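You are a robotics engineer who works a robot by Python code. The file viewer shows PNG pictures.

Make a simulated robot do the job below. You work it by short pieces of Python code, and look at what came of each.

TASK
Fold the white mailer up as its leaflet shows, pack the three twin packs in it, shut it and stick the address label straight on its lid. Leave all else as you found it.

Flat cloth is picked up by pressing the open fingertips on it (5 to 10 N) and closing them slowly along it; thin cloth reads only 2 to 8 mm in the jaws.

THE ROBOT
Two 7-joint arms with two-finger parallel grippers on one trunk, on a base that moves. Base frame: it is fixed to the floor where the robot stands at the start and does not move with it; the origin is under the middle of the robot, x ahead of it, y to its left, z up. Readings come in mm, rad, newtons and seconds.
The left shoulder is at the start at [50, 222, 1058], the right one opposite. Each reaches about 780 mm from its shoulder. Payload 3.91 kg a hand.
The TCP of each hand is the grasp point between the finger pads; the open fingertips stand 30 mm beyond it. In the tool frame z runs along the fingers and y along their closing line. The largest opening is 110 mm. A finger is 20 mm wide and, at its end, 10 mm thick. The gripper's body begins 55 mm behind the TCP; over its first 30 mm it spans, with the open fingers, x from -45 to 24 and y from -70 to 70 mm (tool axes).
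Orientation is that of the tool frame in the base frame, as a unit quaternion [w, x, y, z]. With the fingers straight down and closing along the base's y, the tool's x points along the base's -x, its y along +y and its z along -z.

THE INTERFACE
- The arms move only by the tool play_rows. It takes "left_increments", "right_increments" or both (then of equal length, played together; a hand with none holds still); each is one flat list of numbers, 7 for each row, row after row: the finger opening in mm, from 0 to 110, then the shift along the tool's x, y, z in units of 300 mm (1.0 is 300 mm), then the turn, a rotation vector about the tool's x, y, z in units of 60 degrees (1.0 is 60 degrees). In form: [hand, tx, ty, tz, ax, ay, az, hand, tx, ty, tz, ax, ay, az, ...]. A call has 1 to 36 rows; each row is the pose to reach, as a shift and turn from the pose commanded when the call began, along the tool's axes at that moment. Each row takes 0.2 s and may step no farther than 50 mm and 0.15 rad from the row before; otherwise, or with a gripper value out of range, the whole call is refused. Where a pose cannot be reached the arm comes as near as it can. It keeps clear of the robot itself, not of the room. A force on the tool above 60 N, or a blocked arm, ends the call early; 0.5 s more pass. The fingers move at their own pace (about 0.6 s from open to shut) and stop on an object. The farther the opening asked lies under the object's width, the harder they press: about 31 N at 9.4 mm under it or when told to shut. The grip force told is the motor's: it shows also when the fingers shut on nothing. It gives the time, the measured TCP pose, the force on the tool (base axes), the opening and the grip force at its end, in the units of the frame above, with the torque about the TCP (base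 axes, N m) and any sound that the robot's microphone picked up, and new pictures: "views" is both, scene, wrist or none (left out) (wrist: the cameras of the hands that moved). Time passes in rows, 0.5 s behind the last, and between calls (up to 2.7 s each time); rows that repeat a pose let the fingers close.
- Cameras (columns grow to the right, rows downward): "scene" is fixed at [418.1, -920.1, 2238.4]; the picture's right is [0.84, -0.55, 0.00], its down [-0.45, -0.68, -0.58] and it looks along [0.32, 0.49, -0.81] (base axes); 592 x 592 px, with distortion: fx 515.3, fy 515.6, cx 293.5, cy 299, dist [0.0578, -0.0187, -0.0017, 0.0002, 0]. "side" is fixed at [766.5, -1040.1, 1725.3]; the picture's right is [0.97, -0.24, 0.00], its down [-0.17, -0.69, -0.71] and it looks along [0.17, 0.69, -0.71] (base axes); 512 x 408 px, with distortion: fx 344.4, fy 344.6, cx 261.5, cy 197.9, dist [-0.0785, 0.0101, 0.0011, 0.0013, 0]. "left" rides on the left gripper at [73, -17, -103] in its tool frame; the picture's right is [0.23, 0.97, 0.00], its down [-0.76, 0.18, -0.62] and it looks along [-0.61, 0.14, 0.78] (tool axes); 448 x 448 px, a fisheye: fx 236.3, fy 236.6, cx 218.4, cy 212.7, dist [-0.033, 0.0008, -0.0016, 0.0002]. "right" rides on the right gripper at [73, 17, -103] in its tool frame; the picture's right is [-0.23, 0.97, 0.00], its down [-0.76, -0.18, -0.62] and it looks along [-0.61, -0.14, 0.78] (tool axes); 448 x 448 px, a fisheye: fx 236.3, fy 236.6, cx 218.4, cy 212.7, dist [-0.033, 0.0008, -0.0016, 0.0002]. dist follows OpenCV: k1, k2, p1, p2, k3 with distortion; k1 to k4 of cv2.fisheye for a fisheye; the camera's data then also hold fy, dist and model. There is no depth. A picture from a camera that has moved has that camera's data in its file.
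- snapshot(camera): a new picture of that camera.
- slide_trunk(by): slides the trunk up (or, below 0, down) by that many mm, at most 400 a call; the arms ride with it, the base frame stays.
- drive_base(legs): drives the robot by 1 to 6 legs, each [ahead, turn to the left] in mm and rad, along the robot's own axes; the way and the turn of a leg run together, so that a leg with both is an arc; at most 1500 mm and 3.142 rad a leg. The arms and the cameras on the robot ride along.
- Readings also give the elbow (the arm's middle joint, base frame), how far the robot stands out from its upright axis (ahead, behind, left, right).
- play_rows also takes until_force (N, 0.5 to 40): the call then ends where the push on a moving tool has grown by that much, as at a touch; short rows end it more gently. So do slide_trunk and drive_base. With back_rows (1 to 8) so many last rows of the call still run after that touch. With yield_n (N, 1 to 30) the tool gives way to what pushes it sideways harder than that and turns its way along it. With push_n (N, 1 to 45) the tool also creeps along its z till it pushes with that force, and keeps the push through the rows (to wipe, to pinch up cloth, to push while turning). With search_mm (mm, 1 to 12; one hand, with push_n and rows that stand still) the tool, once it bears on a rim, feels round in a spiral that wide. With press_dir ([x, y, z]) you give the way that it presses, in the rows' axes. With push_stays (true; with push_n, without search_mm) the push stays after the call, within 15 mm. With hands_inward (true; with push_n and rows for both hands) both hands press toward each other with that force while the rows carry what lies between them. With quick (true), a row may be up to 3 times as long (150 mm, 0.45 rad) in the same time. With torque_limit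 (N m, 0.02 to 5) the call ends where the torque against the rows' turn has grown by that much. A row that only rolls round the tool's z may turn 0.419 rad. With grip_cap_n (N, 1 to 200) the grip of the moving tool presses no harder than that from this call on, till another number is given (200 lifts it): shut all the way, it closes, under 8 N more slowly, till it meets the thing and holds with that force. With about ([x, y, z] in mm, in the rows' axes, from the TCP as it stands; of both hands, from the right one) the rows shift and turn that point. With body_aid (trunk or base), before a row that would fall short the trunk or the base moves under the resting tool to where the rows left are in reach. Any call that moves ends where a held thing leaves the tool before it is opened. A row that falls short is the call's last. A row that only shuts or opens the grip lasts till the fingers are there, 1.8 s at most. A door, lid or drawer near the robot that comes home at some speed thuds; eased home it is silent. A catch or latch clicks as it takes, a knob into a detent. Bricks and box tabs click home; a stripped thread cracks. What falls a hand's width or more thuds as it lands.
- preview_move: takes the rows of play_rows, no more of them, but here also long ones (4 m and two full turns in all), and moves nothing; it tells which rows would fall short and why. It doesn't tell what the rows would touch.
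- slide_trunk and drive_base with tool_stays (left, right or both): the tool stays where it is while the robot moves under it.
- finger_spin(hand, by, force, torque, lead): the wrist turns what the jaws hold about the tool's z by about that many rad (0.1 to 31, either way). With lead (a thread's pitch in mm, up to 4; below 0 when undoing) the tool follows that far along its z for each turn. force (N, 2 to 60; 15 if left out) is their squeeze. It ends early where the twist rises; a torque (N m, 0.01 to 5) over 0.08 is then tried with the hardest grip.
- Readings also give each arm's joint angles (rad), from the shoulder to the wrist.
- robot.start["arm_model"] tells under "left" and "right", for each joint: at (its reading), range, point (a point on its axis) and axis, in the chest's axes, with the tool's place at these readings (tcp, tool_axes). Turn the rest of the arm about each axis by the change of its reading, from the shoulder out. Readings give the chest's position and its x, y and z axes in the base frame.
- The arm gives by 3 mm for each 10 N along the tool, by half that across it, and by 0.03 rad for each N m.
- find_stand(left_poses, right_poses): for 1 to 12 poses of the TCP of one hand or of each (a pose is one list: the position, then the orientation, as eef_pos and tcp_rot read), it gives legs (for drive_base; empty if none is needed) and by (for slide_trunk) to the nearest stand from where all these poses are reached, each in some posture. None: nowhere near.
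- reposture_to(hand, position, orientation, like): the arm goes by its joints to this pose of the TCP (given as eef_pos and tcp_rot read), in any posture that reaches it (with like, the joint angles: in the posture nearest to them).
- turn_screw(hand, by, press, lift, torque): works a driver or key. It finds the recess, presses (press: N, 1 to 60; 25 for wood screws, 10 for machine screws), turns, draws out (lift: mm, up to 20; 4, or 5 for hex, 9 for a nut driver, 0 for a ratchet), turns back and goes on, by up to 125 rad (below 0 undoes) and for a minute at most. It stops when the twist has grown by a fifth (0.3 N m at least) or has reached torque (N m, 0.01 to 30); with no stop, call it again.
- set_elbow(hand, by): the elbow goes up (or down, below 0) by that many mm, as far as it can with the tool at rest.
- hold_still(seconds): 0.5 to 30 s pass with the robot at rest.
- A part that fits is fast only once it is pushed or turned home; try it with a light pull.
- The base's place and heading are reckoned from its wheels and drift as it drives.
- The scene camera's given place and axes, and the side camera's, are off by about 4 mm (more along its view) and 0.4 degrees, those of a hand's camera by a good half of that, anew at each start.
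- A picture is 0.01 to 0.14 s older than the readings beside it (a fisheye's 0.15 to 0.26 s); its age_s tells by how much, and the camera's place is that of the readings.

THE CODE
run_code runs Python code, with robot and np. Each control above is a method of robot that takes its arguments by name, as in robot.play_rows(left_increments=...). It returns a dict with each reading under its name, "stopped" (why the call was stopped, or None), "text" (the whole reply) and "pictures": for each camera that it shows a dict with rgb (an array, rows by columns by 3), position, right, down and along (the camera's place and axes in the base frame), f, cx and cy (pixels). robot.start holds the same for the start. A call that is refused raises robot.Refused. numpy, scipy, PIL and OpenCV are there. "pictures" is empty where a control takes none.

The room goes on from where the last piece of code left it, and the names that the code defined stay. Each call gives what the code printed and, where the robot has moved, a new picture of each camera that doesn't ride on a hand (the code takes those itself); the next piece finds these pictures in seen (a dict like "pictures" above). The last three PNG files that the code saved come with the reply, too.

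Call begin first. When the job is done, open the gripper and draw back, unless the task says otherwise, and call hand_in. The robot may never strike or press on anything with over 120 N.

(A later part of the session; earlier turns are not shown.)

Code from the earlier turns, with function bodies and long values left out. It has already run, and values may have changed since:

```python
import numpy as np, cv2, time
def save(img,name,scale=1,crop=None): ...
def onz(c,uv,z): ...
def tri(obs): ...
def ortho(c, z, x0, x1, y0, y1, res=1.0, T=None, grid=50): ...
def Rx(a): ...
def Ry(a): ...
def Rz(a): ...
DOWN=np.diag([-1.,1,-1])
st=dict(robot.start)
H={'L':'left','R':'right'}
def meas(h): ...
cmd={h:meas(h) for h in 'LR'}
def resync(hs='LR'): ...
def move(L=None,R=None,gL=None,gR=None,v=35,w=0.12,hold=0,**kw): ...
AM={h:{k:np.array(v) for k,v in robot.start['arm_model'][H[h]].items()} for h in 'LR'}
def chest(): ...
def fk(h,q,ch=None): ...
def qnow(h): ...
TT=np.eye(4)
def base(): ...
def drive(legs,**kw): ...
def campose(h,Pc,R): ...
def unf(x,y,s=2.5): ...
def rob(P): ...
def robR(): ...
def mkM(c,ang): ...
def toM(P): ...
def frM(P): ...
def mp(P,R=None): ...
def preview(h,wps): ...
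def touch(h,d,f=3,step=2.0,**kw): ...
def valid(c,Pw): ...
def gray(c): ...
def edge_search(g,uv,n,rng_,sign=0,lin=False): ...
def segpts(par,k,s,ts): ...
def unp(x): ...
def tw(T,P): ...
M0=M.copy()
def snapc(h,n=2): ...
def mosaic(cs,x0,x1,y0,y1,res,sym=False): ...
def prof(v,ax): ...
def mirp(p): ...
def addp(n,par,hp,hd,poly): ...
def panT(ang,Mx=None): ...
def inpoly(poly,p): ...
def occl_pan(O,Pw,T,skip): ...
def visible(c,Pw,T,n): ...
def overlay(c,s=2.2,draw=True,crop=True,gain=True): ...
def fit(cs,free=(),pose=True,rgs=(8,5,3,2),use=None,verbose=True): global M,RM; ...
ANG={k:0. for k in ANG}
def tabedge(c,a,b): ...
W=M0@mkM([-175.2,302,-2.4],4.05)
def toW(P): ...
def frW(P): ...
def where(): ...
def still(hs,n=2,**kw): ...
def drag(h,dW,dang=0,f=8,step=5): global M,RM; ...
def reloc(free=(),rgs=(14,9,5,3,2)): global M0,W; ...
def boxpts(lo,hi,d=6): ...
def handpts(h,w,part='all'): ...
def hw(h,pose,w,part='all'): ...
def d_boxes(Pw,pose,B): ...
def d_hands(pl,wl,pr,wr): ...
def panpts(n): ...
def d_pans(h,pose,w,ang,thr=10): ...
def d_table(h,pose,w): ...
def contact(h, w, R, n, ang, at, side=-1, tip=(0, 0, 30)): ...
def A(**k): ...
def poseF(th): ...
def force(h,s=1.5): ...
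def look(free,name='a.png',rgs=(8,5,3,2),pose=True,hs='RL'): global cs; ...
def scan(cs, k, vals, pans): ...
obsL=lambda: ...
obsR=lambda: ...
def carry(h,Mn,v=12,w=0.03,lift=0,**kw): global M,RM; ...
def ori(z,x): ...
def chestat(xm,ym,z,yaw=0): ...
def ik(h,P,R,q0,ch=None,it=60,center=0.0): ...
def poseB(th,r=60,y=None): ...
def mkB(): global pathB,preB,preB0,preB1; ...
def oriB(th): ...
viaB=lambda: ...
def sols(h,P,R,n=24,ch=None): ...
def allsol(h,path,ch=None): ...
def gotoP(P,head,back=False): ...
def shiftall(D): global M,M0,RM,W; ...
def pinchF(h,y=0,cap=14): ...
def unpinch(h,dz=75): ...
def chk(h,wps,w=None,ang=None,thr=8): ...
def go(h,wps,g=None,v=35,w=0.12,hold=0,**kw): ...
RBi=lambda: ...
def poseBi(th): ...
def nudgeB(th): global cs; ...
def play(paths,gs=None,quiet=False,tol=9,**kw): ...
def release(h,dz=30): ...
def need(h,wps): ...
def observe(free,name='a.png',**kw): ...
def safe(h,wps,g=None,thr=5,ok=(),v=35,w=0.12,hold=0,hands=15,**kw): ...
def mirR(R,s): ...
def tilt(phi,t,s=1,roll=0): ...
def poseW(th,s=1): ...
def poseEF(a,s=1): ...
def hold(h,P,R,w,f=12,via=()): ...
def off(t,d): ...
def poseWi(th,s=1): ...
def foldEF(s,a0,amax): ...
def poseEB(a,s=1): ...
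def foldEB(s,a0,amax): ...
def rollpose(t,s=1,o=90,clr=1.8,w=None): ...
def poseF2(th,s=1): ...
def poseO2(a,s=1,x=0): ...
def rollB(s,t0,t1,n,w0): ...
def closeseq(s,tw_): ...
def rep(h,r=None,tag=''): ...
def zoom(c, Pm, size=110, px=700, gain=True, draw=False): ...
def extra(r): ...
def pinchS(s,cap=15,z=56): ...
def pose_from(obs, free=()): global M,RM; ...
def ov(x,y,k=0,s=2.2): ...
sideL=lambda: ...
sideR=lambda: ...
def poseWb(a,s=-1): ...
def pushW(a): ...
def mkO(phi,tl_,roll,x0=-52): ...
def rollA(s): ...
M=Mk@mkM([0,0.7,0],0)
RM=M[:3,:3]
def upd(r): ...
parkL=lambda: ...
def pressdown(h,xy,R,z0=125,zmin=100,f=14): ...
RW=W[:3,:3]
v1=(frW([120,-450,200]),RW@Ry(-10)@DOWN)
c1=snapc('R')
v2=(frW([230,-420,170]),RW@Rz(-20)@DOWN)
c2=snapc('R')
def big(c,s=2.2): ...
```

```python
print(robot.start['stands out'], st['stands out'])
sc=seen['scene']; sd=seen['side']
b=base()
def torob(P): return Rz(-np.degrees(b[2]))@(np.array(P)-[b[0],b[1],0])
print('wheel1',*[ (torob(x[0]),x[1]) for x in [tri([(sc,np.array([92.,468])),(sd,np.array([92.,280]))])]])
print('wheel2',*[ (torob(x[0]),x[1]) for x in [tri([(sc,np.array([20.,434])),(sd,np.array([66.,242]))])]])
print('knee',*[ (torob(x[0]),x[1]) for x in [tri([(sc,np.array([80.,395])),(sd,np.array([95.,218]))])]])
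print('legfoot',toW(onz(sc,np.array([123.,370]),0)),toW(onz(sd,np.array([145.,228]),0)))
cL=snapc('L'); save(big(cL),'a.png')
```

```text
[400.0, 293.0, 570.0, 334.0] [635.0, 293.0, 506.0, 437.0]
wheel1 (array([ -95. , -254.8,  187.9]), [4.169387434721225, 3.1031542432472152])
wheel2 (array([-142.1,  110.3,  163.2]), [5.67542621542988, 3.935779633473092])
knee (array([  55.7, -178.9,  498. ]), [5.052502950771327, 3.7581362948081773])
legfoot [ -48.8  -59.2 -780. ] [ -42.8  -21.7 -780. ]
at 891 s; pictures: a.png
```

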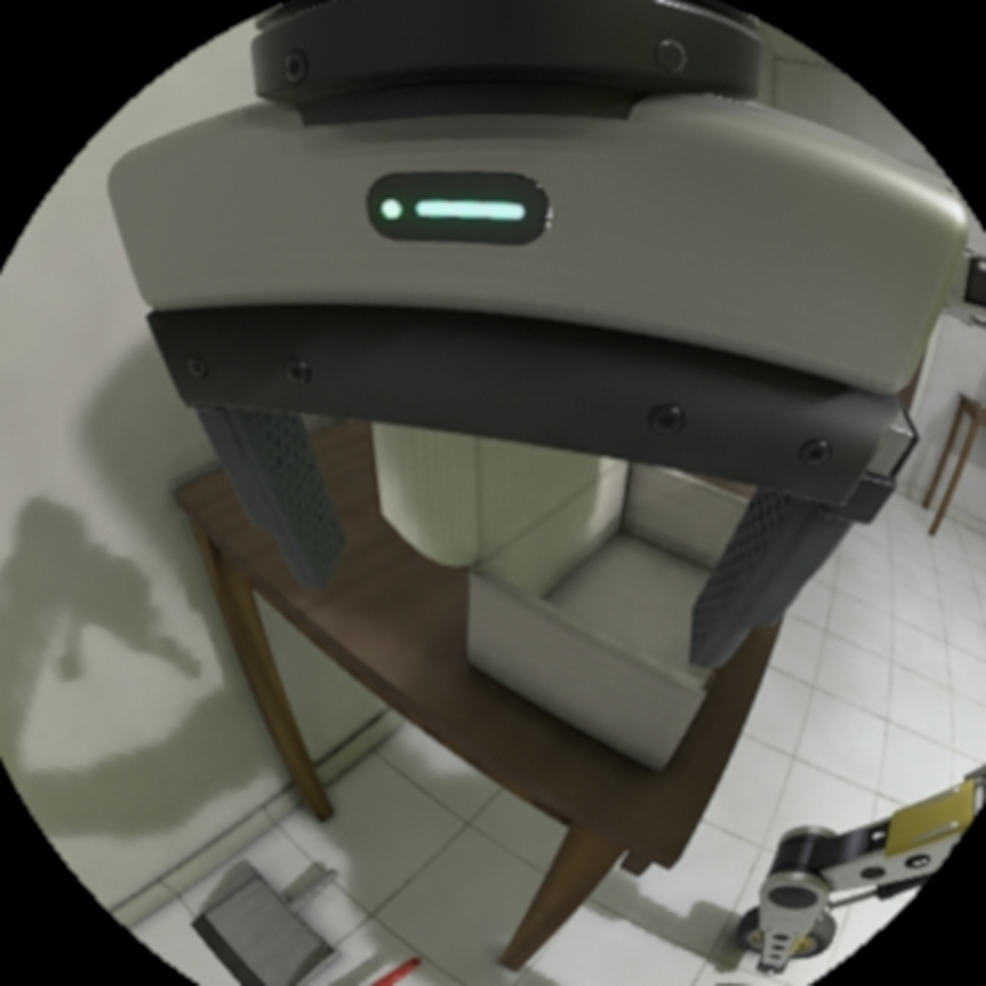

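```python
def chest_at(d,turn=0,dz=0):
    c,C=chest(); b=base(); o=np.array([b[0],b[1],0]); Rt=Rz(turn)
    return (o+robR()@np.array([d,0,0])+Rt@(c-o)+[0,0,dz],Rt@C)
for d,turn,dz in [(150,0,0),(150,0,40),(170,0,40),(130,-20,40),(150,-20,40)]:
  for pit in (0,10):
    ch=chest_at(d,turn,dz)
    for z in (150,33):
        q,e,ea,mg=ik('R',frW([405,-547,z]),RW@Rz(7)@Ry(-pit)@DOWN,qnow('R'),ch,it=60,center=0.05)
        pts=fk('R',q,ch)[2]
        print(d,turn,dz,pit,z,np.round(q,2).tolist(),round(e,1),round(mg,2),'elbow',toW(pts[3]),'wrist',toW(pts[5]))
print(AM['R']['range'].tolist())
print('leaflet', toW(onz(c2,np.array(unf(1712-896,602,2)),780)), toW(onz(c1,np.array(unf(753,661,2)),780)))
```

```text
150 0 0 0 150 [1.54, 0.42, -1.34, 0.09, 1.35, -1.54, -0.44] 11.5 0.05 elbow [ 123.4 -434.3  348.4] wrist [ 391.2 -541.7  340.6]
150 0 0 0 33 [1.33, 0.39, -1.32, 0.06, 1.4, -1.31, -0.45] 20.3 0.02 elbow [ 118.5 -427.7  290.3] wrist [ 378.  -536.5  225.7]
150 0 0 10 150 [1.46, 0.68, -1.3, 0.58, 1.39, -1.44, -0.22] 0.0 0.55 elbow [  87.5 -503.8  331.2] wrist [ 372.2 -551.   337.1]
150 0 0 10 33 [1.3, 0.45, -1.21, 0.14, 1.38, -1.2, -0.46] 0.4 0.1 elbow [ 110.9 -445.4  285.7] wrist [ 371.6 -550.7  220.2]
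150 0 40 0 150 [1.46, 0.41, -1.34, 0.08, 1.37, -1.47, -0.44] 13.0 0.05 elbow [ 122.8 -432.8  368.4] wrist [ 389.1 -540.8  341. ]
150 0 40 0 33 [1.26, 0.38, -1.31, 0.04, 1.41, -1.22, -0.45] 26.0 0.01 elbow [ 114.6 -424.   311. ] wrist [ 368.6 -532.9  227.6]
150 0 40 10 150 [1.38, 0.66, -1.28, 0.54, 1.39, -1.36, -0.24] 0.0 0.5 elbow [  88.9 -498.3  352.9] wrist [ 372.2 -551.   337.1]
150 0 40 10 33 [1.21, 0.5, -1.27, 0.26, 1.44, -1.12, -0.4] 10.4 0.22 elbow [  98.3 -458.4  302.9] wrist [ 360.8 -545.7  220.4]
170 0 40 0 150 [1.43, 0.52, -1.32, 0.29, 1.36, -1.51, -0.35] 0.0 0.25 elbow [ 129.6 -463.2  362.1] wrist [ 405. -547.  340.]
170 0 40 0 33 [1.25, 0.42, -1.32, 0.1, 1.42, -1.26, -0.44] 15.3 0.06 elbow [ 130.4 -434.   308.9] wrist [ 385.9 -539.2  225.6]
170 0 40 10 150 [1.35, 0.79, -1.3, 0.78, 1.4, -1.37, -0.13] 0.0 0.64 elbow [  84.7 -529.2  349.7] wrist [ 372.2 -551.   337.1]
170 0 40 10 33 [1.17, 0.6, -1.25, 0.43, 1.4, -1.14, -0.31] 0.0 0.4 elbow [ 102.7 -484.1  298.8] wrist [ 372.2 -551.   220.1]
130 -20 40 0 150 [1.45, 0.08, -1.34, 0.24, 1.29, -1.25, -0.3] 62.7 0.21 elbow [  19.7 -444.9  361.8] wrist [ 298.9 -514.7  338.4]
130 -20 40 0 33 [1.27, 0.09, -1.35, 0.24, 1.27, -1.03, -0.29] 78.0 0.21 elbow [   9.5 -442.4  309.2] wrist [ 280.  -510.1  234.4]
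130 -20 40 10 150 [1.46, 0.01, -1.29, 0.04, 1.35, -1.13, -0.42] 48.5 0.01 elbow [  27.3 -422.8  365.8] wrist [ 295.5 -524.   331.7]
130 -20 40 10 33 [1.27, 0.0, -1.3, 0.04, 1.34, -0.91, -0.43] 64.8 0.01 elbow [  17.8 -418.8  311.5] wrist [ 275.7 -515.7  225.2]
150 -20 40 0 150 [1.45, 0.09, -1.35, 0.24, 1.31, -1.3, -0.31] 52.2 0.21 elbow [  38.9 -447.   362.4] wrist [ 317.4 -519.3  339.3]
150 -20 40 0 33 [1.27, 0.1, -1.36, 0.24, 1.29, -1.07, -0.3] 66.5 0.21 elbow [  28.6 -444.1  308.8] wrist [ 298.3 -514.   233.3]
150 -20 40 10 150 [1.46, 0.02, -1.3, 0.04, 1.36, -1.18, -0.44] 38.0 0.01 elbow [  46.5 -425.5  366.4] wrist [ 313.6 -529.6  333. ]
150 -20 40 10 33 [1.27, 0.02, -1.31, 0.07, 1.36, -0.95, -0.43] 52.9 0.03 elbow [  35.7 -424.3  310. ] wrist [ 293.6 -521.6  224.2]
[[-1.15192, 2.96706], [-0.40143, 2.56563], [-2.56563, 2.56563], [0.03491, 2.51327], [-2.86234, 2.86234], [-2.00713, 2.00713], [-3.00197, 3.00197]]
leaflet [  92.8 -653.     0. ] [  92. -654.    0.]
at 891 s; pictures: none, as the robot has not moved
```

```python
safe('L',[(frM([-60,300,230]),cmd['L'][1]),(rob([260,340,1020]),robR()@Rz(-20)@DOWN)],thr=8,hold=1)
safe('R',[(rob([420,-340,990]),RW@Rz(7)@Ry(-15)@DOWN)],thr=8,hold=1)
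print(st['stands out'],toW(st['right_elbow']),toW(st['left_elbow']))
drive([[170,0]]); where()
c1=snapc('R'); print(toW(cmd['R'][0]),toW(st['right_elbow']))
save(big(c1),'a.png')
```

```text
[446.0, 293.0, 585.0, 572.0] [-217.4 -620.5  343.7] [-338.   403.6  365.7]
base [200.7 372.1] 24.006931615981493 T [-160.4  -64.2] stands [447.0, 293.0, 585.0, 572.0] stopped in leg 1: the robot was blocked (the scanner: something stands in the base's way); the commanded pose is now the measured one stops so far: 1 | stopped in leg 1: the robot was blocked (the scanner: something stands in the base's way); the commanded pose is now the measured one
box in W [ 108.5 -163.2] 0.57 robot in W [-266.8 -121.3] 0.9 robot in M [-374.9   45.6]
[ 156.5 -446.   210.6] [-120.  -618.5  346.2]
at 901 s; pictures: scene, side, a.png
```

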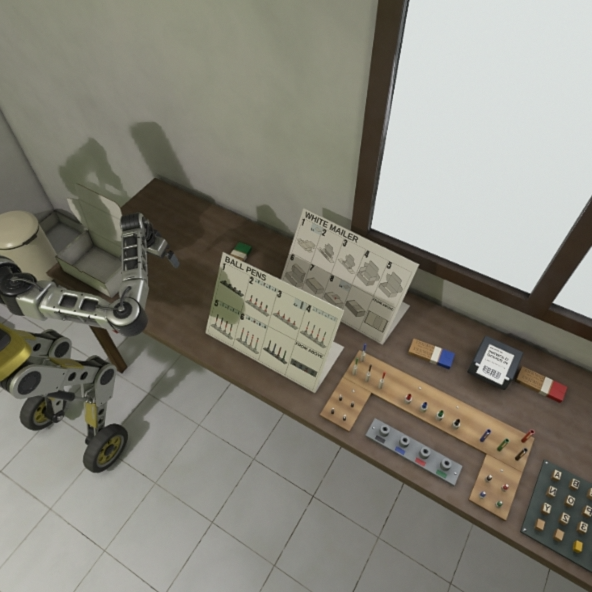

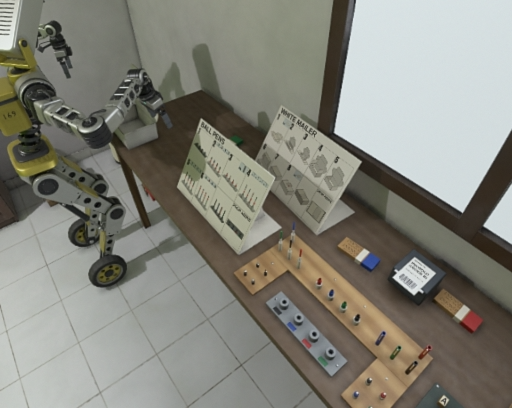

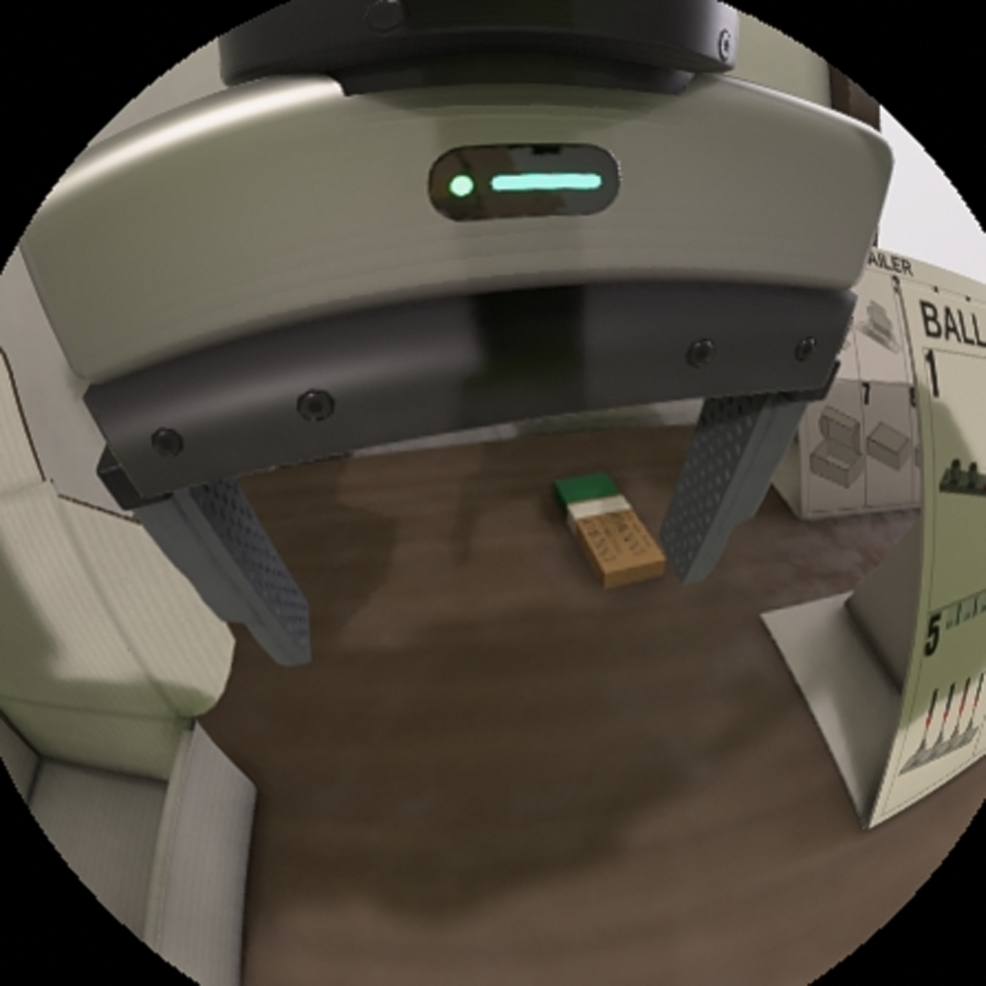

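```python
for d,turn,dz in [(0,0,0),(0,20,0),(0,30,0),(0,40,0)]:
  for pit in (15,20):
    ch=chest_at(d,turn,dz); q=qnow('R')
    for u,v,z in ((156,-446,210),(400,-547,120),(400,-547,35)):
        q,e,ea,mg=ik('R',frW([u,v,z]),RW@Rz(7)@Ry(-pit)@DOWN,q,ch,it=60,center=0.05)
        pts=fk('R',q,ch)[2]
        print(d,turn,dz,pit,z,np.round(q,2).tolist(),round(e,1),round(mg,2),'sh',toW(pts[1]),'elbow',toW(pts[3]),'wrist',toW(pts[5]))
save(ortho(c1,20,320,540,-640,-440,0.33,W,20),'b.png')
```

```text
0 0 0 15 210 [1.46, 1.34, -1.3, 2.03, 1.48, -1.51, 0.58] 0.0 0.48 sh [-212.1 -337.4  351. ] elbow [-121.8 -621.6  347.3] wrist [ 107.2 -452.   393.5]
0 0 0 15 120 [1.47, 0.4, -1.3, 0.04, 1.45, -1.24, -0.49] 14.9 0.01 sh [-212.1 -337.4  351. ] elbow [  70.2 -431.   329.1] wrist [ 333.8 -545.4  301.7]
0 0 0 15 35 [1.28, 0.51, -1.29, 0.31, 1.45, -1.06, -0.35] 21.4 0.27 sh [-212.1 -337.4  351. ] elbow [  48.8 -462.8  279.4] wrist [ 320.1 -539.9  218.2]
0 0 0 20 210 [1.43, 1.4, -1.28, 2.1, 1.43, -1.42, 0.59] 0.0 0.42 sh [-212.1 -337.4  351. ] elbow [-136.6 -625.8  346.5] wrist [  91.5 -453.9  388.5]
0 0 0 20 120 [1.46, 0.43, -1.23, 0.07, 1.44, -1.18, -0.5] 5.3 0.04 sh [-212.1 -337.4  351. ] elbow [  67.4 -438.3  326.8] wrist [ 330.9 -552.6  297.8]
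0 0 0 20 35 [1.26, 0.52, -1.23, 0.3, 1.45, -1.01, -0.4] 15.1 0.26 sh [-212.1 -337.4  351. ] elbow [  47.1 -464.1  275.7] wrist [ 316.6 -545.9  212.4]
0 20 0 15 210 [1.34, 2.0, -1.25, 2.24, 1.59, -1.37, 0.51] 0.0 0.27 sh [-141.5 -305.6  351. ] elbow [-139.  -602.3  381.5] wrist [ 107.2 -452.   393.5]
0 20 0 15 120 [1.27, 1.22, -1.28, 0.82, 1.53, -1.26, -0.18] 0.0 0.75 sh [-141.5 -305.6  351. ] elbow [  65.1 -518.6  321.5] wrist [ 351.2 -553.   303.5]
0 20 0 15 35 [1.07, 1.11, -1.21, 0.66, 1.58, -1.09, -0.27] 0.0 0.62 sh [-141.5 -305.6  351. ] elbow [  75.5 -499.3  285.3] wrist [ 351.2 -553.   218.5]
0 20 0 20 210 [1.37, 2.06, -1.29, 2.29, 1.54, -1.28, 0.51] 0.0 0.22 sh [-141.5 -305.6  351. ] elbow [-156.2 -602.   380.9] wrist [  91.5 -453.9  388.5]
0 20 0 20 120 [1.26, 1.3, -1.32, 0.94, 1.58, -1.13, -0.14] 0.0 0.87 sh [-141.5 -305.6  351. ] elbow [  48.8 -533.7  325.2] wrist [ 335.5 -554.9  298.5]
0 20 0 20 35 [1.03, 1.19, -1.25, 0.79, 1.64, -0.96, -0.22] 0.0 0.76 sh [-141.5 -305.6  351. ] elbow [  59.9 -517.1  290.6] wrist [ 335.5 -554.9  213.5]
0 30 0 15 210 [1.43, 2.33, -1.35, 2.28, 1.62, -1.36, 0.4] 0.0 0.23 sh [-111.4 -281.1  351. ] elbow [-153.8 -574.7  381.3] wrist [ 107.2 -452.   393.5]
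0 30 0 15 120 [1.3, 1.53, -1.48, 0.95, 1.71, -1.16, -0.18] 0.0 0.84 sh [-111.4 -281.1  351. ] elbow [  67.4 -519.7  344.5] wrist [ 351.2 -553.   303.5]
0 30 0 15 35 [0.99, 1.42, -1.44, 0.82, 1.89, -0.94, -0.27] 0.0 0.79 sh [-111.4 -281.1  351. ] elbow [  85.2 -503.   318.9] wrist [ 351.2 -553.   218.5]
0 30 0 20 210 [1.49, 2.38, -1.39, 2.33, 1.57, -1.3, 0.39] 0.0 0.18 sh [-111.4 -281.1  351. ] elbow [-171.1 -572.6  371.2] wrist [  91.5 -453.9  388.5]
0 30 0 20 120 [1.36, 1.6, -1.57, 1.05, 1.74, -1.04, -0.16] 0.0 0.96 sh [-111.4 -281.1  351. ] elbow [  52.2 -530.4  348.4] wrist [ 335.5 -554.9  298.5]
0 30 0 20 35 [1.03, 1.49, -1.54, 0.93, 1.96, -0.8, -0.26] 0.0 0.89 sh [-111.4 -281.1  351. ] elbow [  73.8 -513.7  328.2] wrist [ 335.5 -554.9  213.5]
0 40 0 15 210 [2.08, 2.56, -1.45, 2.28, 1.42, -1.9, 0.23] 0.0 0.01 sh [ -86.  -251.7  351. ] elbow [-124.3 -524.7  237.3] wrist [ 107.2 -452.   393.6]
0 40 0 15 120 [1.95, 1.83, -1.95, 1.0, 1.56, -1.25, -0.23] 0.0 0.61 sh [ -86.  -251.7  351. ] elbow [  67.  -506.1  322.5] wrist [ 351.2 -553.   303.5]
0 40 0 15 35 [1.56, 1.68, -2.18, 0.88, 2.11, -0.86, -0.37] 0.0 0.38 sh [ -86.  -251.7  351. ] elbow [  97.8 -486.2  339.7] wrist [ 351.2 -553.   218.5]
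0 40 0 20 210 [2.26, 2.56, -1.45, 2.3, 1.34, -2.0, 0.2] 33.2 0.01 sh [ -86.  -251.7  351. ] elbow [-107.1 -509.7  203. ] wrist [  99.3 -452.   396.4]
0 40 0 20 120 [2.1, 1.92, -1.98, 1.09, 1.45, -1.23, -0.21] 0.0 0.59 sh [ -86.  -251.7  351. ] elbow [  50.  -512.5  301.7] wrist [ 335.5 -554.9  298.5]
0 40 0 20 35 [2.04, 1.83, -2.38, 0.97, 1.78, -0.89, -0.29] 0.0 0.19 sh [ -86.  -251.7  351. ] elbow [  68.3 -503.5  309.9] wrist [ 335.5 -554.9  213.5]
at 901 s; pictures: b.png
```

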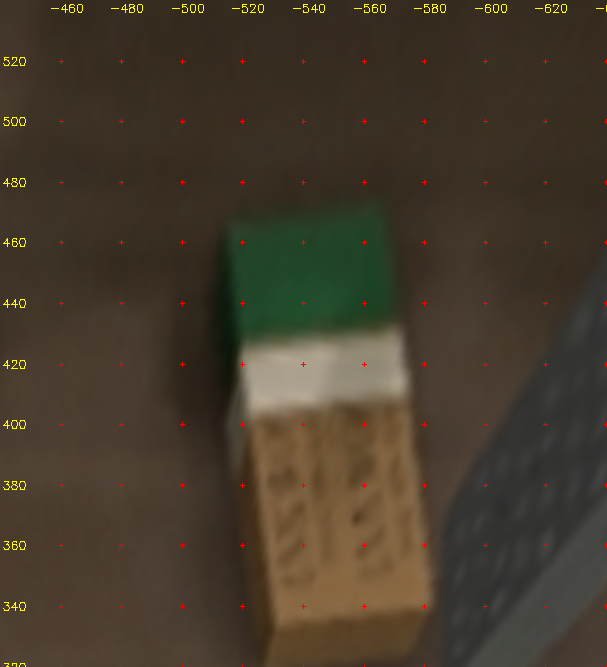

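```python
Rg=RW@Rz(7)@Ry(-15)@DOWN
safe('R',[(frW([200,-465,210]),Rg)],thr=8,hold=1)
drive([[0,np.radians(20)]],tool_stays='right'); where(); print(toW(cmd['R'][0]),toW(st['right_elbow']))
safe('R',[(frW([300,-520,170]),Rg),(frW([378,-552,110]),Rg)],g=90,thr=8,hold=2,v=25); print(toW(st['right_elbow']))
c2=snapc('R')
save(big(c2),'a.png')
save(np.hstack([ortho(c,20,320,500,-620,-480,0.25,W,20) for c in(c1,c2)]),'b.png')
```

```text
R pos [764.4 238.8 990.7] err [-0.5 -0.1  0.7] rerr [ 0.2 -0.1 -0. ] F [-0.2  0.4  0.3] w 110.2 gf 0.1 q [1.44, 1.25, -1.28, 1.83, 1.46, -1.51, 0.46]
   stop: None | stops so far: 1
base [198.8 377.6] 43.20101775286407 T [-159.8  -58.4] stands [342.0, 293.0, 585.0, 565.0] None stops so far: 1
box in W [ 108.5 -163.2] 0.57 robot in W [-266.4 -115.5] 20.1 robot in M [-374.4   51.4]
[ 195.  -469.8  208.9] [-110.4 -602.5  368. ]
R pos [962.1 227.9 889.6] err [-0.6 -0.7 -0.4] rerr [0.  0.2 0.2] F [-0.9 -1.  -0.5] w 90.0 gf 0.0 q [1.27, 1.31, -1.36, 0.96, 1.59, -1.2, -0.13]
   stop: None | stops so far: 1
[  43.2 -537.9  325. ]
at 908 s; pictures: scene, side, a.png, b.png
```

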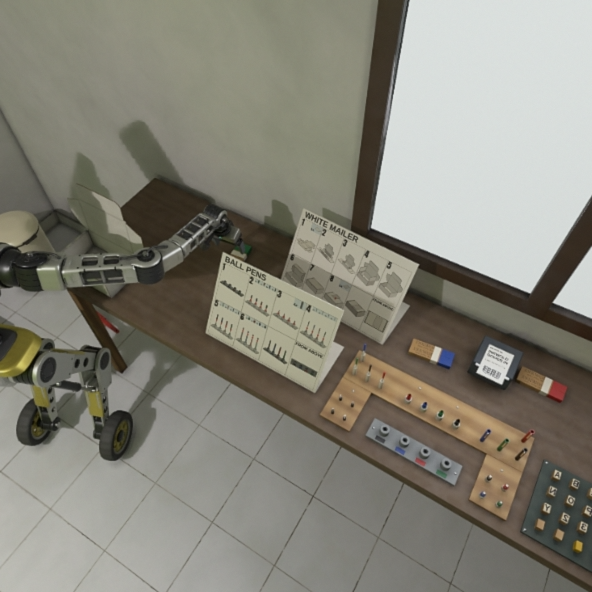

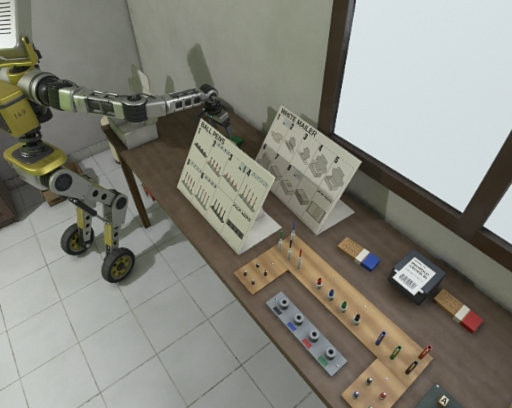

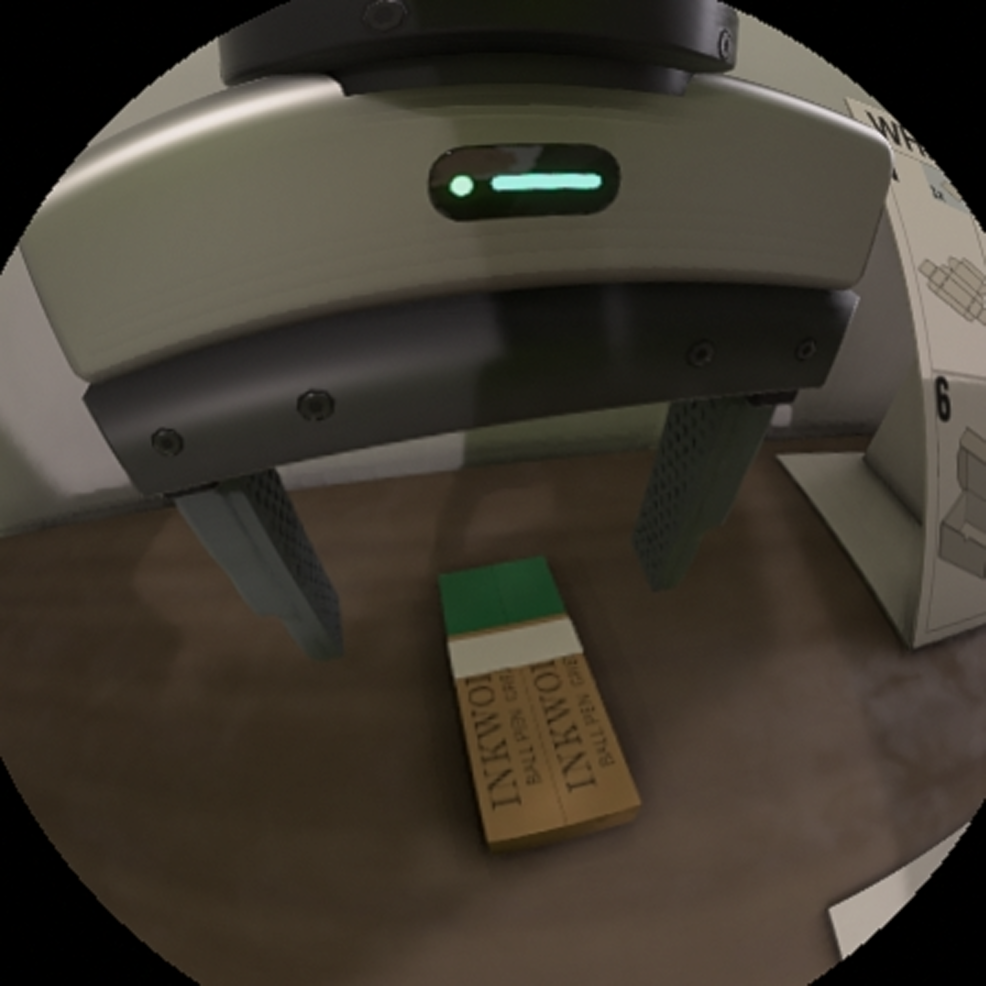

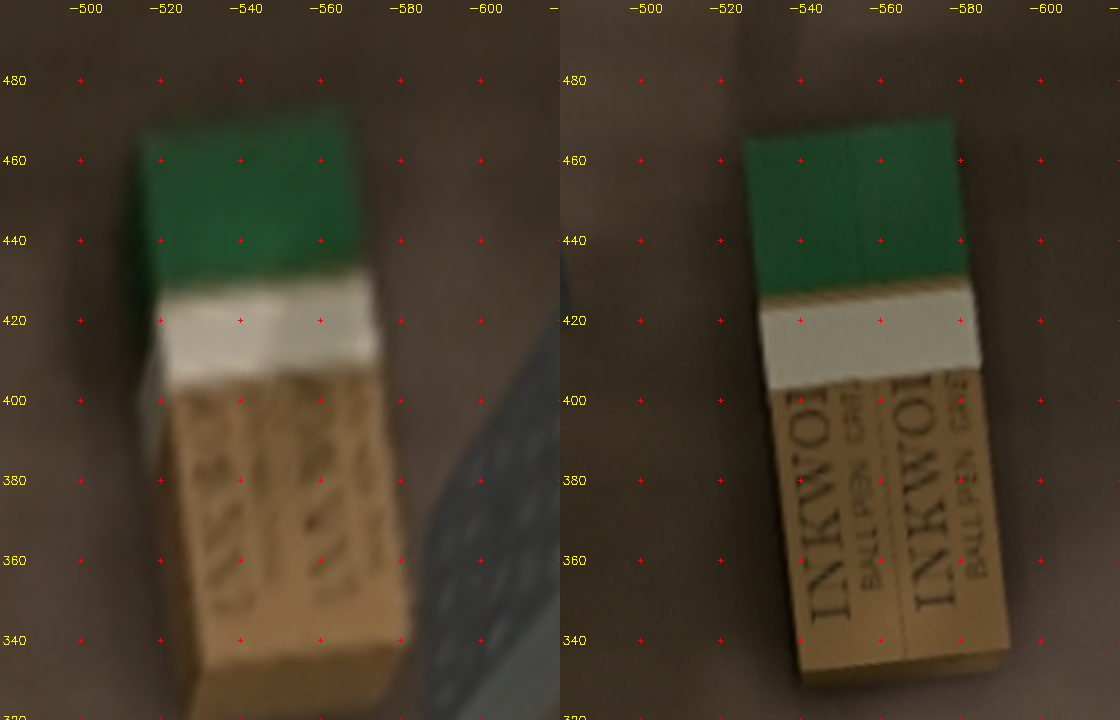

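```python
def grab(h,Pc,head,pit=15,cap=15,zt=35,lift=120,w0=80):
    # Pc: base-frame xy of pack centre, head: base-frame heading (deg) of the tool's forward direction
    R=Rz(head)@Ry(-pit)@DOWN; fw=Rz(head)@np.array([1.,0,0]); P=np.array([Pc[0],Pc[1],780+zt])-fw*20*np.sin(np.radians(pit))
    need(h,[(P+[0,0,45],R),(P,R)])
    go(h,[(P+[0,0,45],R)],g=w0,v=20,hold=2,quiet=True); e=cmd[h][0]-meas(h)[0]
    r=go(h,[(P+e,R)],v=5,hold=1,quiet=True,until_force=5)
    print('down',meas(h)[0]-P,r['stopped'])
    if r['stopped']: raise RuntimeError('touched')
    r=play({h:[cmd[h]]*8},{h:0},grip_cap_n=cap,quiet=True); print('w',st[H[h]+'_gripper_width'],st[H[h]+'_grasp_force'],st[H[h]+'_contact_force'])
    T=np.eye(4);T[:3,:3]=meas(h)[1];T[:3,3]=meas(h)[0]
    Pk=mkM([Pc[0],Pc[1],780],head); held[h]=np.linalg.inv(T)@Pk
    go(h,[(cmd[h][0]+[0,0,20],R)],v=8,quiet=True); r=go(h,[(cmd[h][0]+[0,0,lift-20],R)],v=25,hold=2,quiet=True); print('lifted w',st[H[h]+'_gripper_width'],st[H[h]+'_contact_force'])
held={}
hW=np.degrees(np.arctan2(W[1,0],W[0,0]))
grab('R',frW([401.6,-559,0]),hW+6)
c2=snapc('R'); save(big(c2),'a.png')
```

```text
R pos [982.4 228.2 861.1] err [-0.3 -0.7  1.1] rerr [0.2 0.2 0.2] F [-0.1  0.  -0.5] w 80.0 gf 0.0 q [1.23, 1.18, -1.35, 0.74, 1.62, -1.16, -0.23]
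   stop: None | stops so far: 1
R pos [981.7 228.5 813.5] err [-1.2 -1.1 -0.4] rerr [0.1 0.2 0.2] F [-0.6  0.3  1. ] w 80.0 gf 0.2 q [1.12, 1.11, -1.32, 0.62, 1.66, -1.07, -0.3]
   stop: None | stops so far: 1
down [-1.  -0.4 -1.5] None
R pos [981.7 228.9 813.5] err [-1.2 -0.7 -0.4] rerr [ 0.   0.1 -0.1] F [ 0.9  0.1 -0.6] w 51.9 gf 12.8 q [1.12, 1.11, -1.32, 0.62, 1.66, -1.07, -0.29]
   stop: None | stops so far: 1
w 51.9 12.8 [0.9, 0.1, -0.6]
R pos [982.8 230.2 834.6] err [-0.1  0.6  0.7] rerr [ 0.   0.1 -0.1] F [0.1 0.6 0.2] w 51.9 gf 13.5 q [1.21, 1.15, -1.42, 0.69, 1.69, -1.09, -0.26]
   stop: None | stops so far: 1
R pos [981.7 228.  934.1] err [-1.2 -1.6  0.2] rerr [-0.1  0.1 -0.2] F [ 0.5  0.4 -0.5] w 51.9 gf 12.0 q [1.42, 1.23, -1.36, 0.81, 1.54, -1.33, -0.18]
   stop: None | stops so far: 1
lifted w 51.9 [0.5, 0.4, -0.5]
at 917 s; pictures: scene, side, a.png
```

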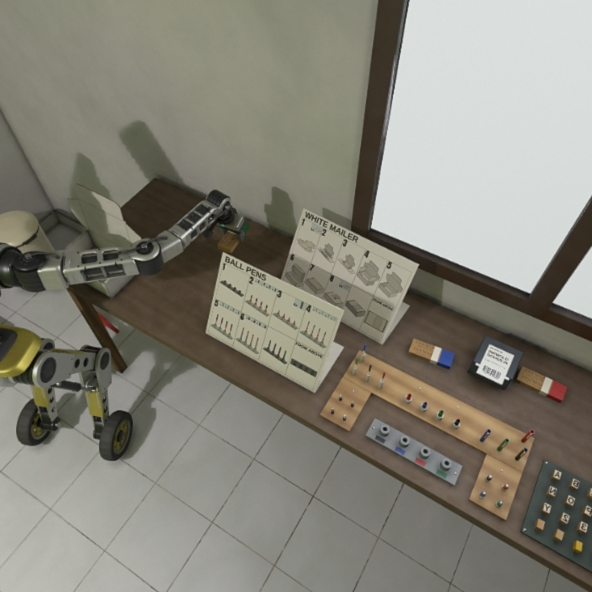

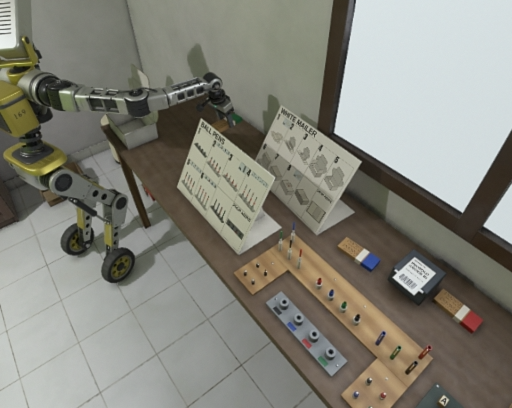

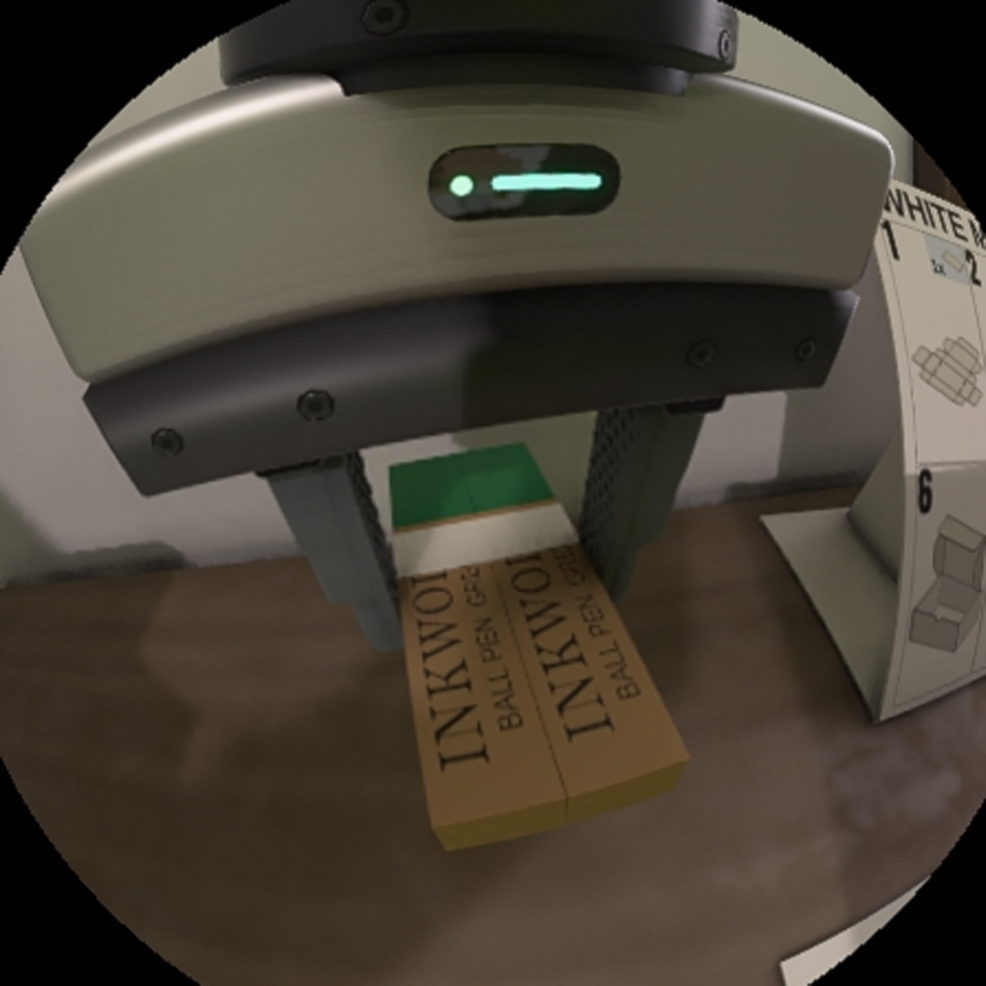

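```python
_extra=extra
def extra(r): return ' | '.join(l for l in _extra(r).split(' | ') if not l.startswith('stops so far'))
Rg=cmd['R'][1]
safe('R',[(frW([300,-520,190]),Rg),(frW([200,-480,210]),Rg)],thr=8,hold=1,v=25)
drive([[0,np.radians(-20)]],tool_stays='right'); drive([[-80,0]]); where()
safe('L',[(frM([-60,300,230]),sideL()[1]),sideL()],thr=8,hold=2)
safe('R',[campose('R',frM([-90,-350,270]),RM@Rz(65)@Ry(-15)@DOWN)],thr=8,hold=2)
cs=[snapc('R'),snapc('L')]; save(np.vstack([overlay(c) for c in cs]),'a.png')
```

```text
base [200.7 376.1] 23.605861159389917 T [-158.7  -60.5] stands [495.0, 293.0, 585.0, 563.0] None 
base [129.4 343.9] 23.835044277442247 T [-236.9  -60.3] stands [495.0, 293.0, 585.0, 563.0] None 
box in W [ 108.5 -163.2] 0.57 robot in W [-343.5 -119.3] 0.8 robot in M [-451.5   48.4]
at 930 s; pictures: scene, side, a.png
```

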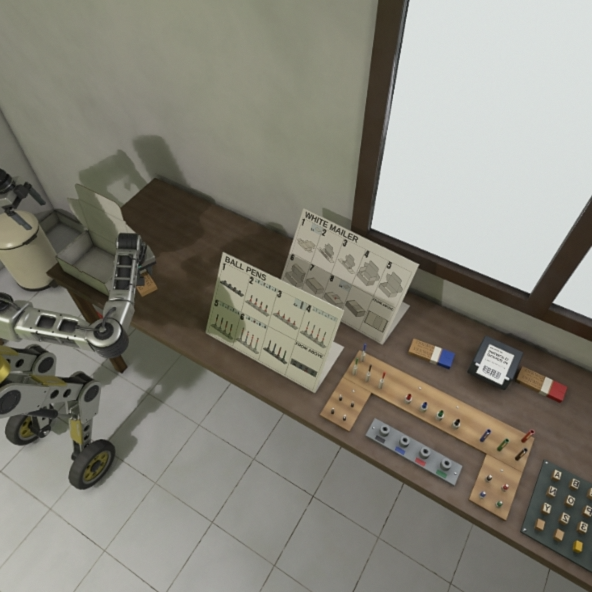

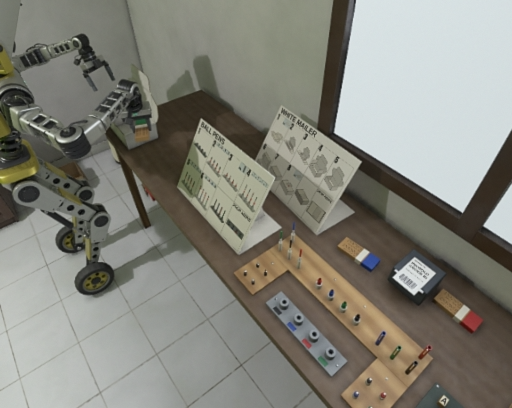

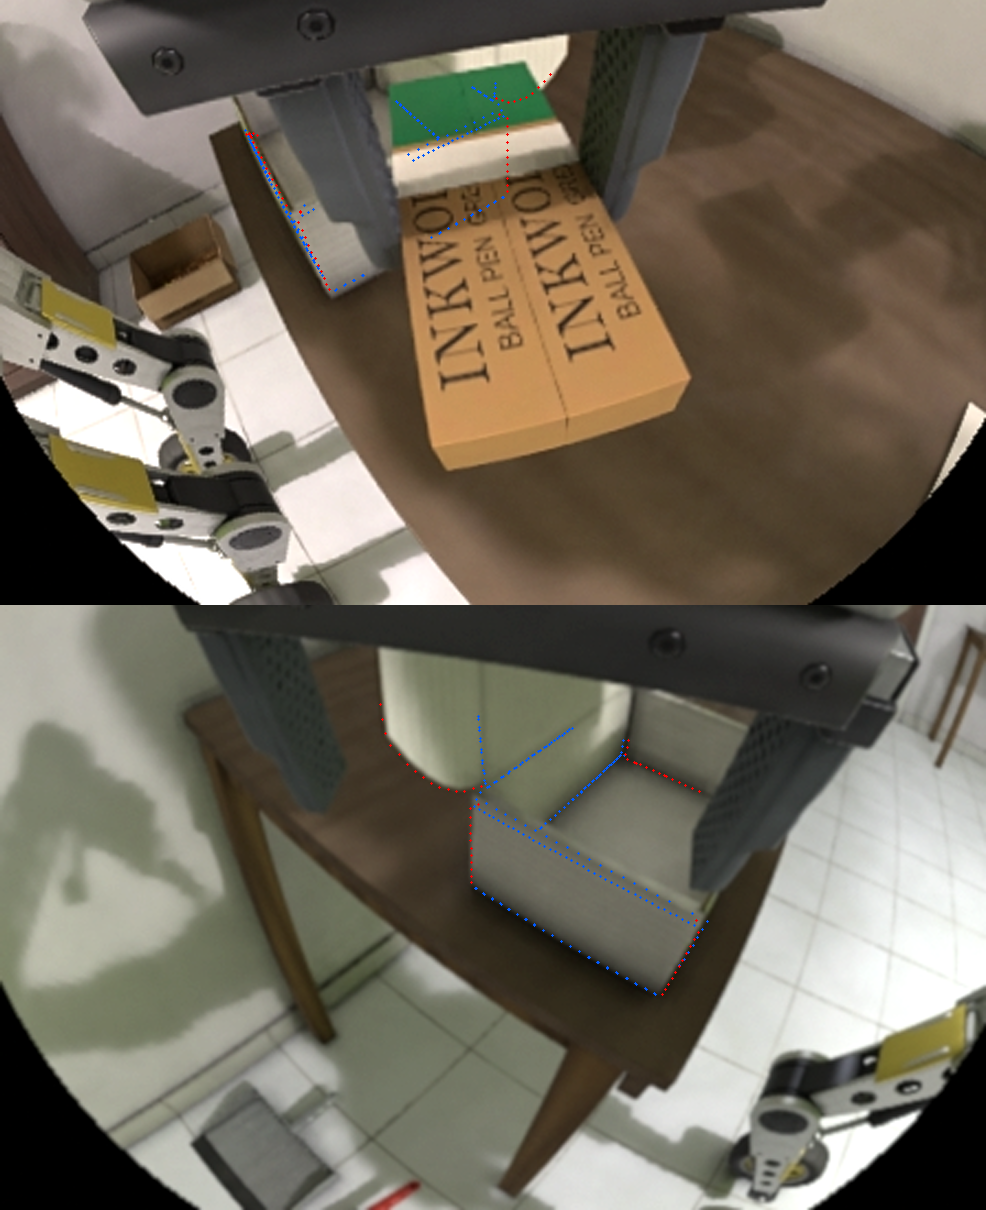

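```python
Mo=M.copy(); fit([cs[1]],[],rgs=(4,3,2)); D=M@np.linalg.inv(Mo); print(M[:2,3]-Mo[:2,3]); W=D@W; M0=D@M0; where()
def packpose(h,x,y,z,head):
    T=M@mkM([x,y,z],head)@np.linalg.inv(held[h]); return T[:3,3],T[:3,:3]
def place(h,x,y,z,head,via=(),wo=62):
    top=packpose(h,x,y,112,head); 
    for w_ in (52,wo): print(w_,d_pans(h,packpose(h,x,y,z,head),w_,ANG,12))
    safe(h,list(via)+[top],thr=5,hold=2,v=25); e=cmd[h][0]-meas(h)[0]
    p_=packpose(h,x,y,z+7,head)
    safe(h,[(p_[0]+e,p_[1])],thr=3,hold=1,v=12); f1=np.array(st[H[h]+'_contact_force']); print('F',f1,toM(meas(h)[0]))
    r=touch(h,[0,0,-12],f=2,step=1.0,quiet=True); print('touch at',toM(meas(h)[0]),'expected',toM(packpose(h,x,y,z,head)[0]),bool(r['stopped']))
    if not r['stopped']: raise RuntimeError('no touch')
    play({h:[cmd[h]]*4},{h:wo},quiet=True)
    move(**{h:(cmd[h][0]+[0,0,30],None)},v=8,quiet=True); move(**{h:(cmd[h][0]+[0,0,90],None)},v=20,quiet=True,hold=2); resync(h)
safe('L',[parkL()],thr=8)
place('R',10,0,0,90,via=[packpose('R',-30,-150,150,85),packpose('R',0,-20,125,90)])
c=snapc('R'); save(overlay(c),'a.png')
```

```text
fit n 47 med 0.29 pose vs M0 [-51.  142.9] 5.86 {}
[ 5.4 -2.3]
box in W [ 108.5 -163.2] 0.57 robot in W [-346.8 -105.1] -0.5 robot in M [-454.8   62.6]
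52 {'base': 2.5, 'B/body': 11.8, 'lid/body': 11.8}
62 {'base': 2.5, 'B/body': 11.8, 'lid/body': 11.8}
F [ 0.5  0.3 -0.7] [10.3 -5.8 39.9]
touch at [10.6 -6.3 34.6] expected [ 9.5 -6.  33.5] True
at 943 s; pictures: scene, side, a.png
```

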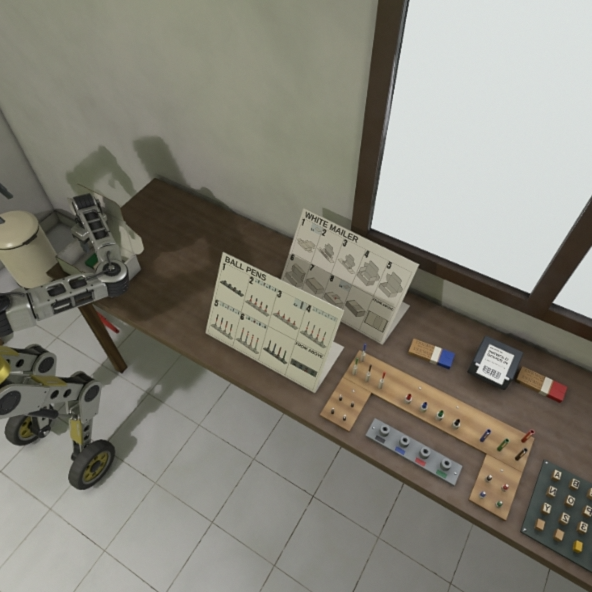

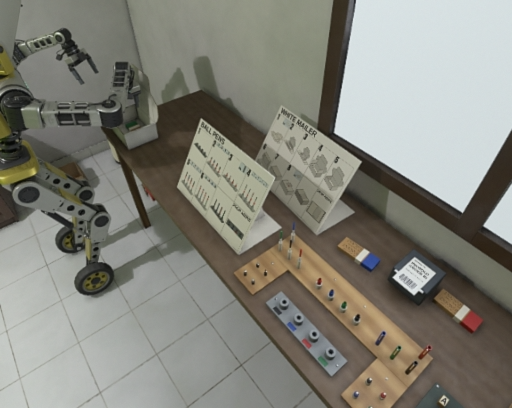

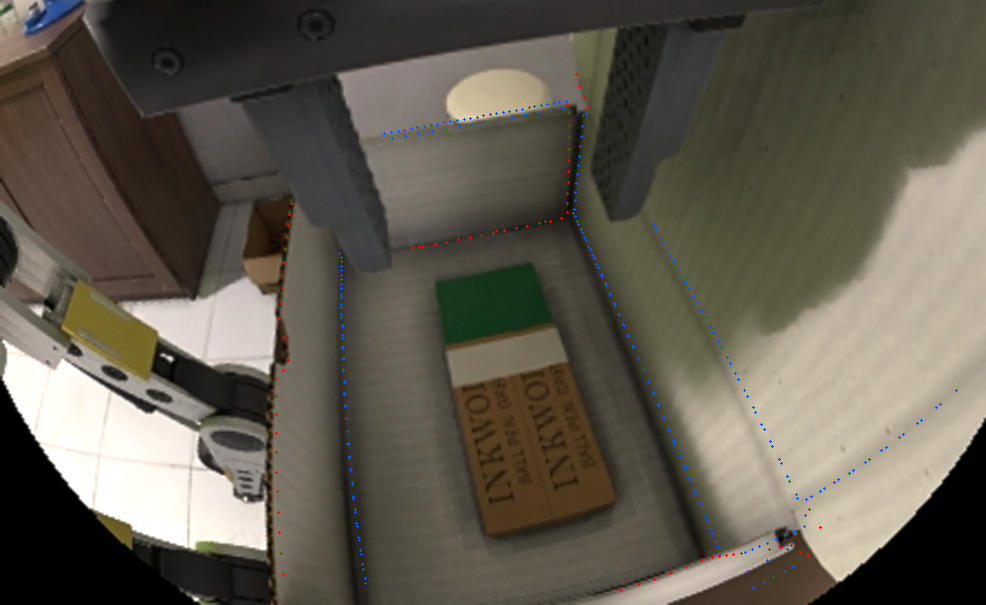

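```python
safe('R',[mp([-10,-6,160],Rz(90)@Ry(-5)@DOWN),mp([-36,0,160],Rz(45)@DOWN),mp([-36,0,150],DOWN)],g=60,thr=5,hold=2,v=25)
e=cmd['R'][0]-meas('R')[0]
safe('R',[(frM([-36,0,36])+e,RM@DOWN)],thr=3,hold=1,v=15)
r=safe('R',[(frM([5,0,36])+e,RM@DOWN)],thr=3,hold=1,v=4,until_force=3); print(toM(meas('R')[0]),r['stopped'])
safe('R',[(frM([-10,0,37])+e,RM@DOWN),(frM([-10,0,160])+e,RM@DOWN)],thr=3,hold=2,v=15); resync()
c=snapc('R'); save(np.hstack([overlay(c),cv2.resize(ortho(c,18,-90,90,-130,130,0.33,M,20),(874,605))]),'a.png')
```

```text
[ 3.7  0.2 36.7] None
at 955 s; pictures: scene, side, a.png
```

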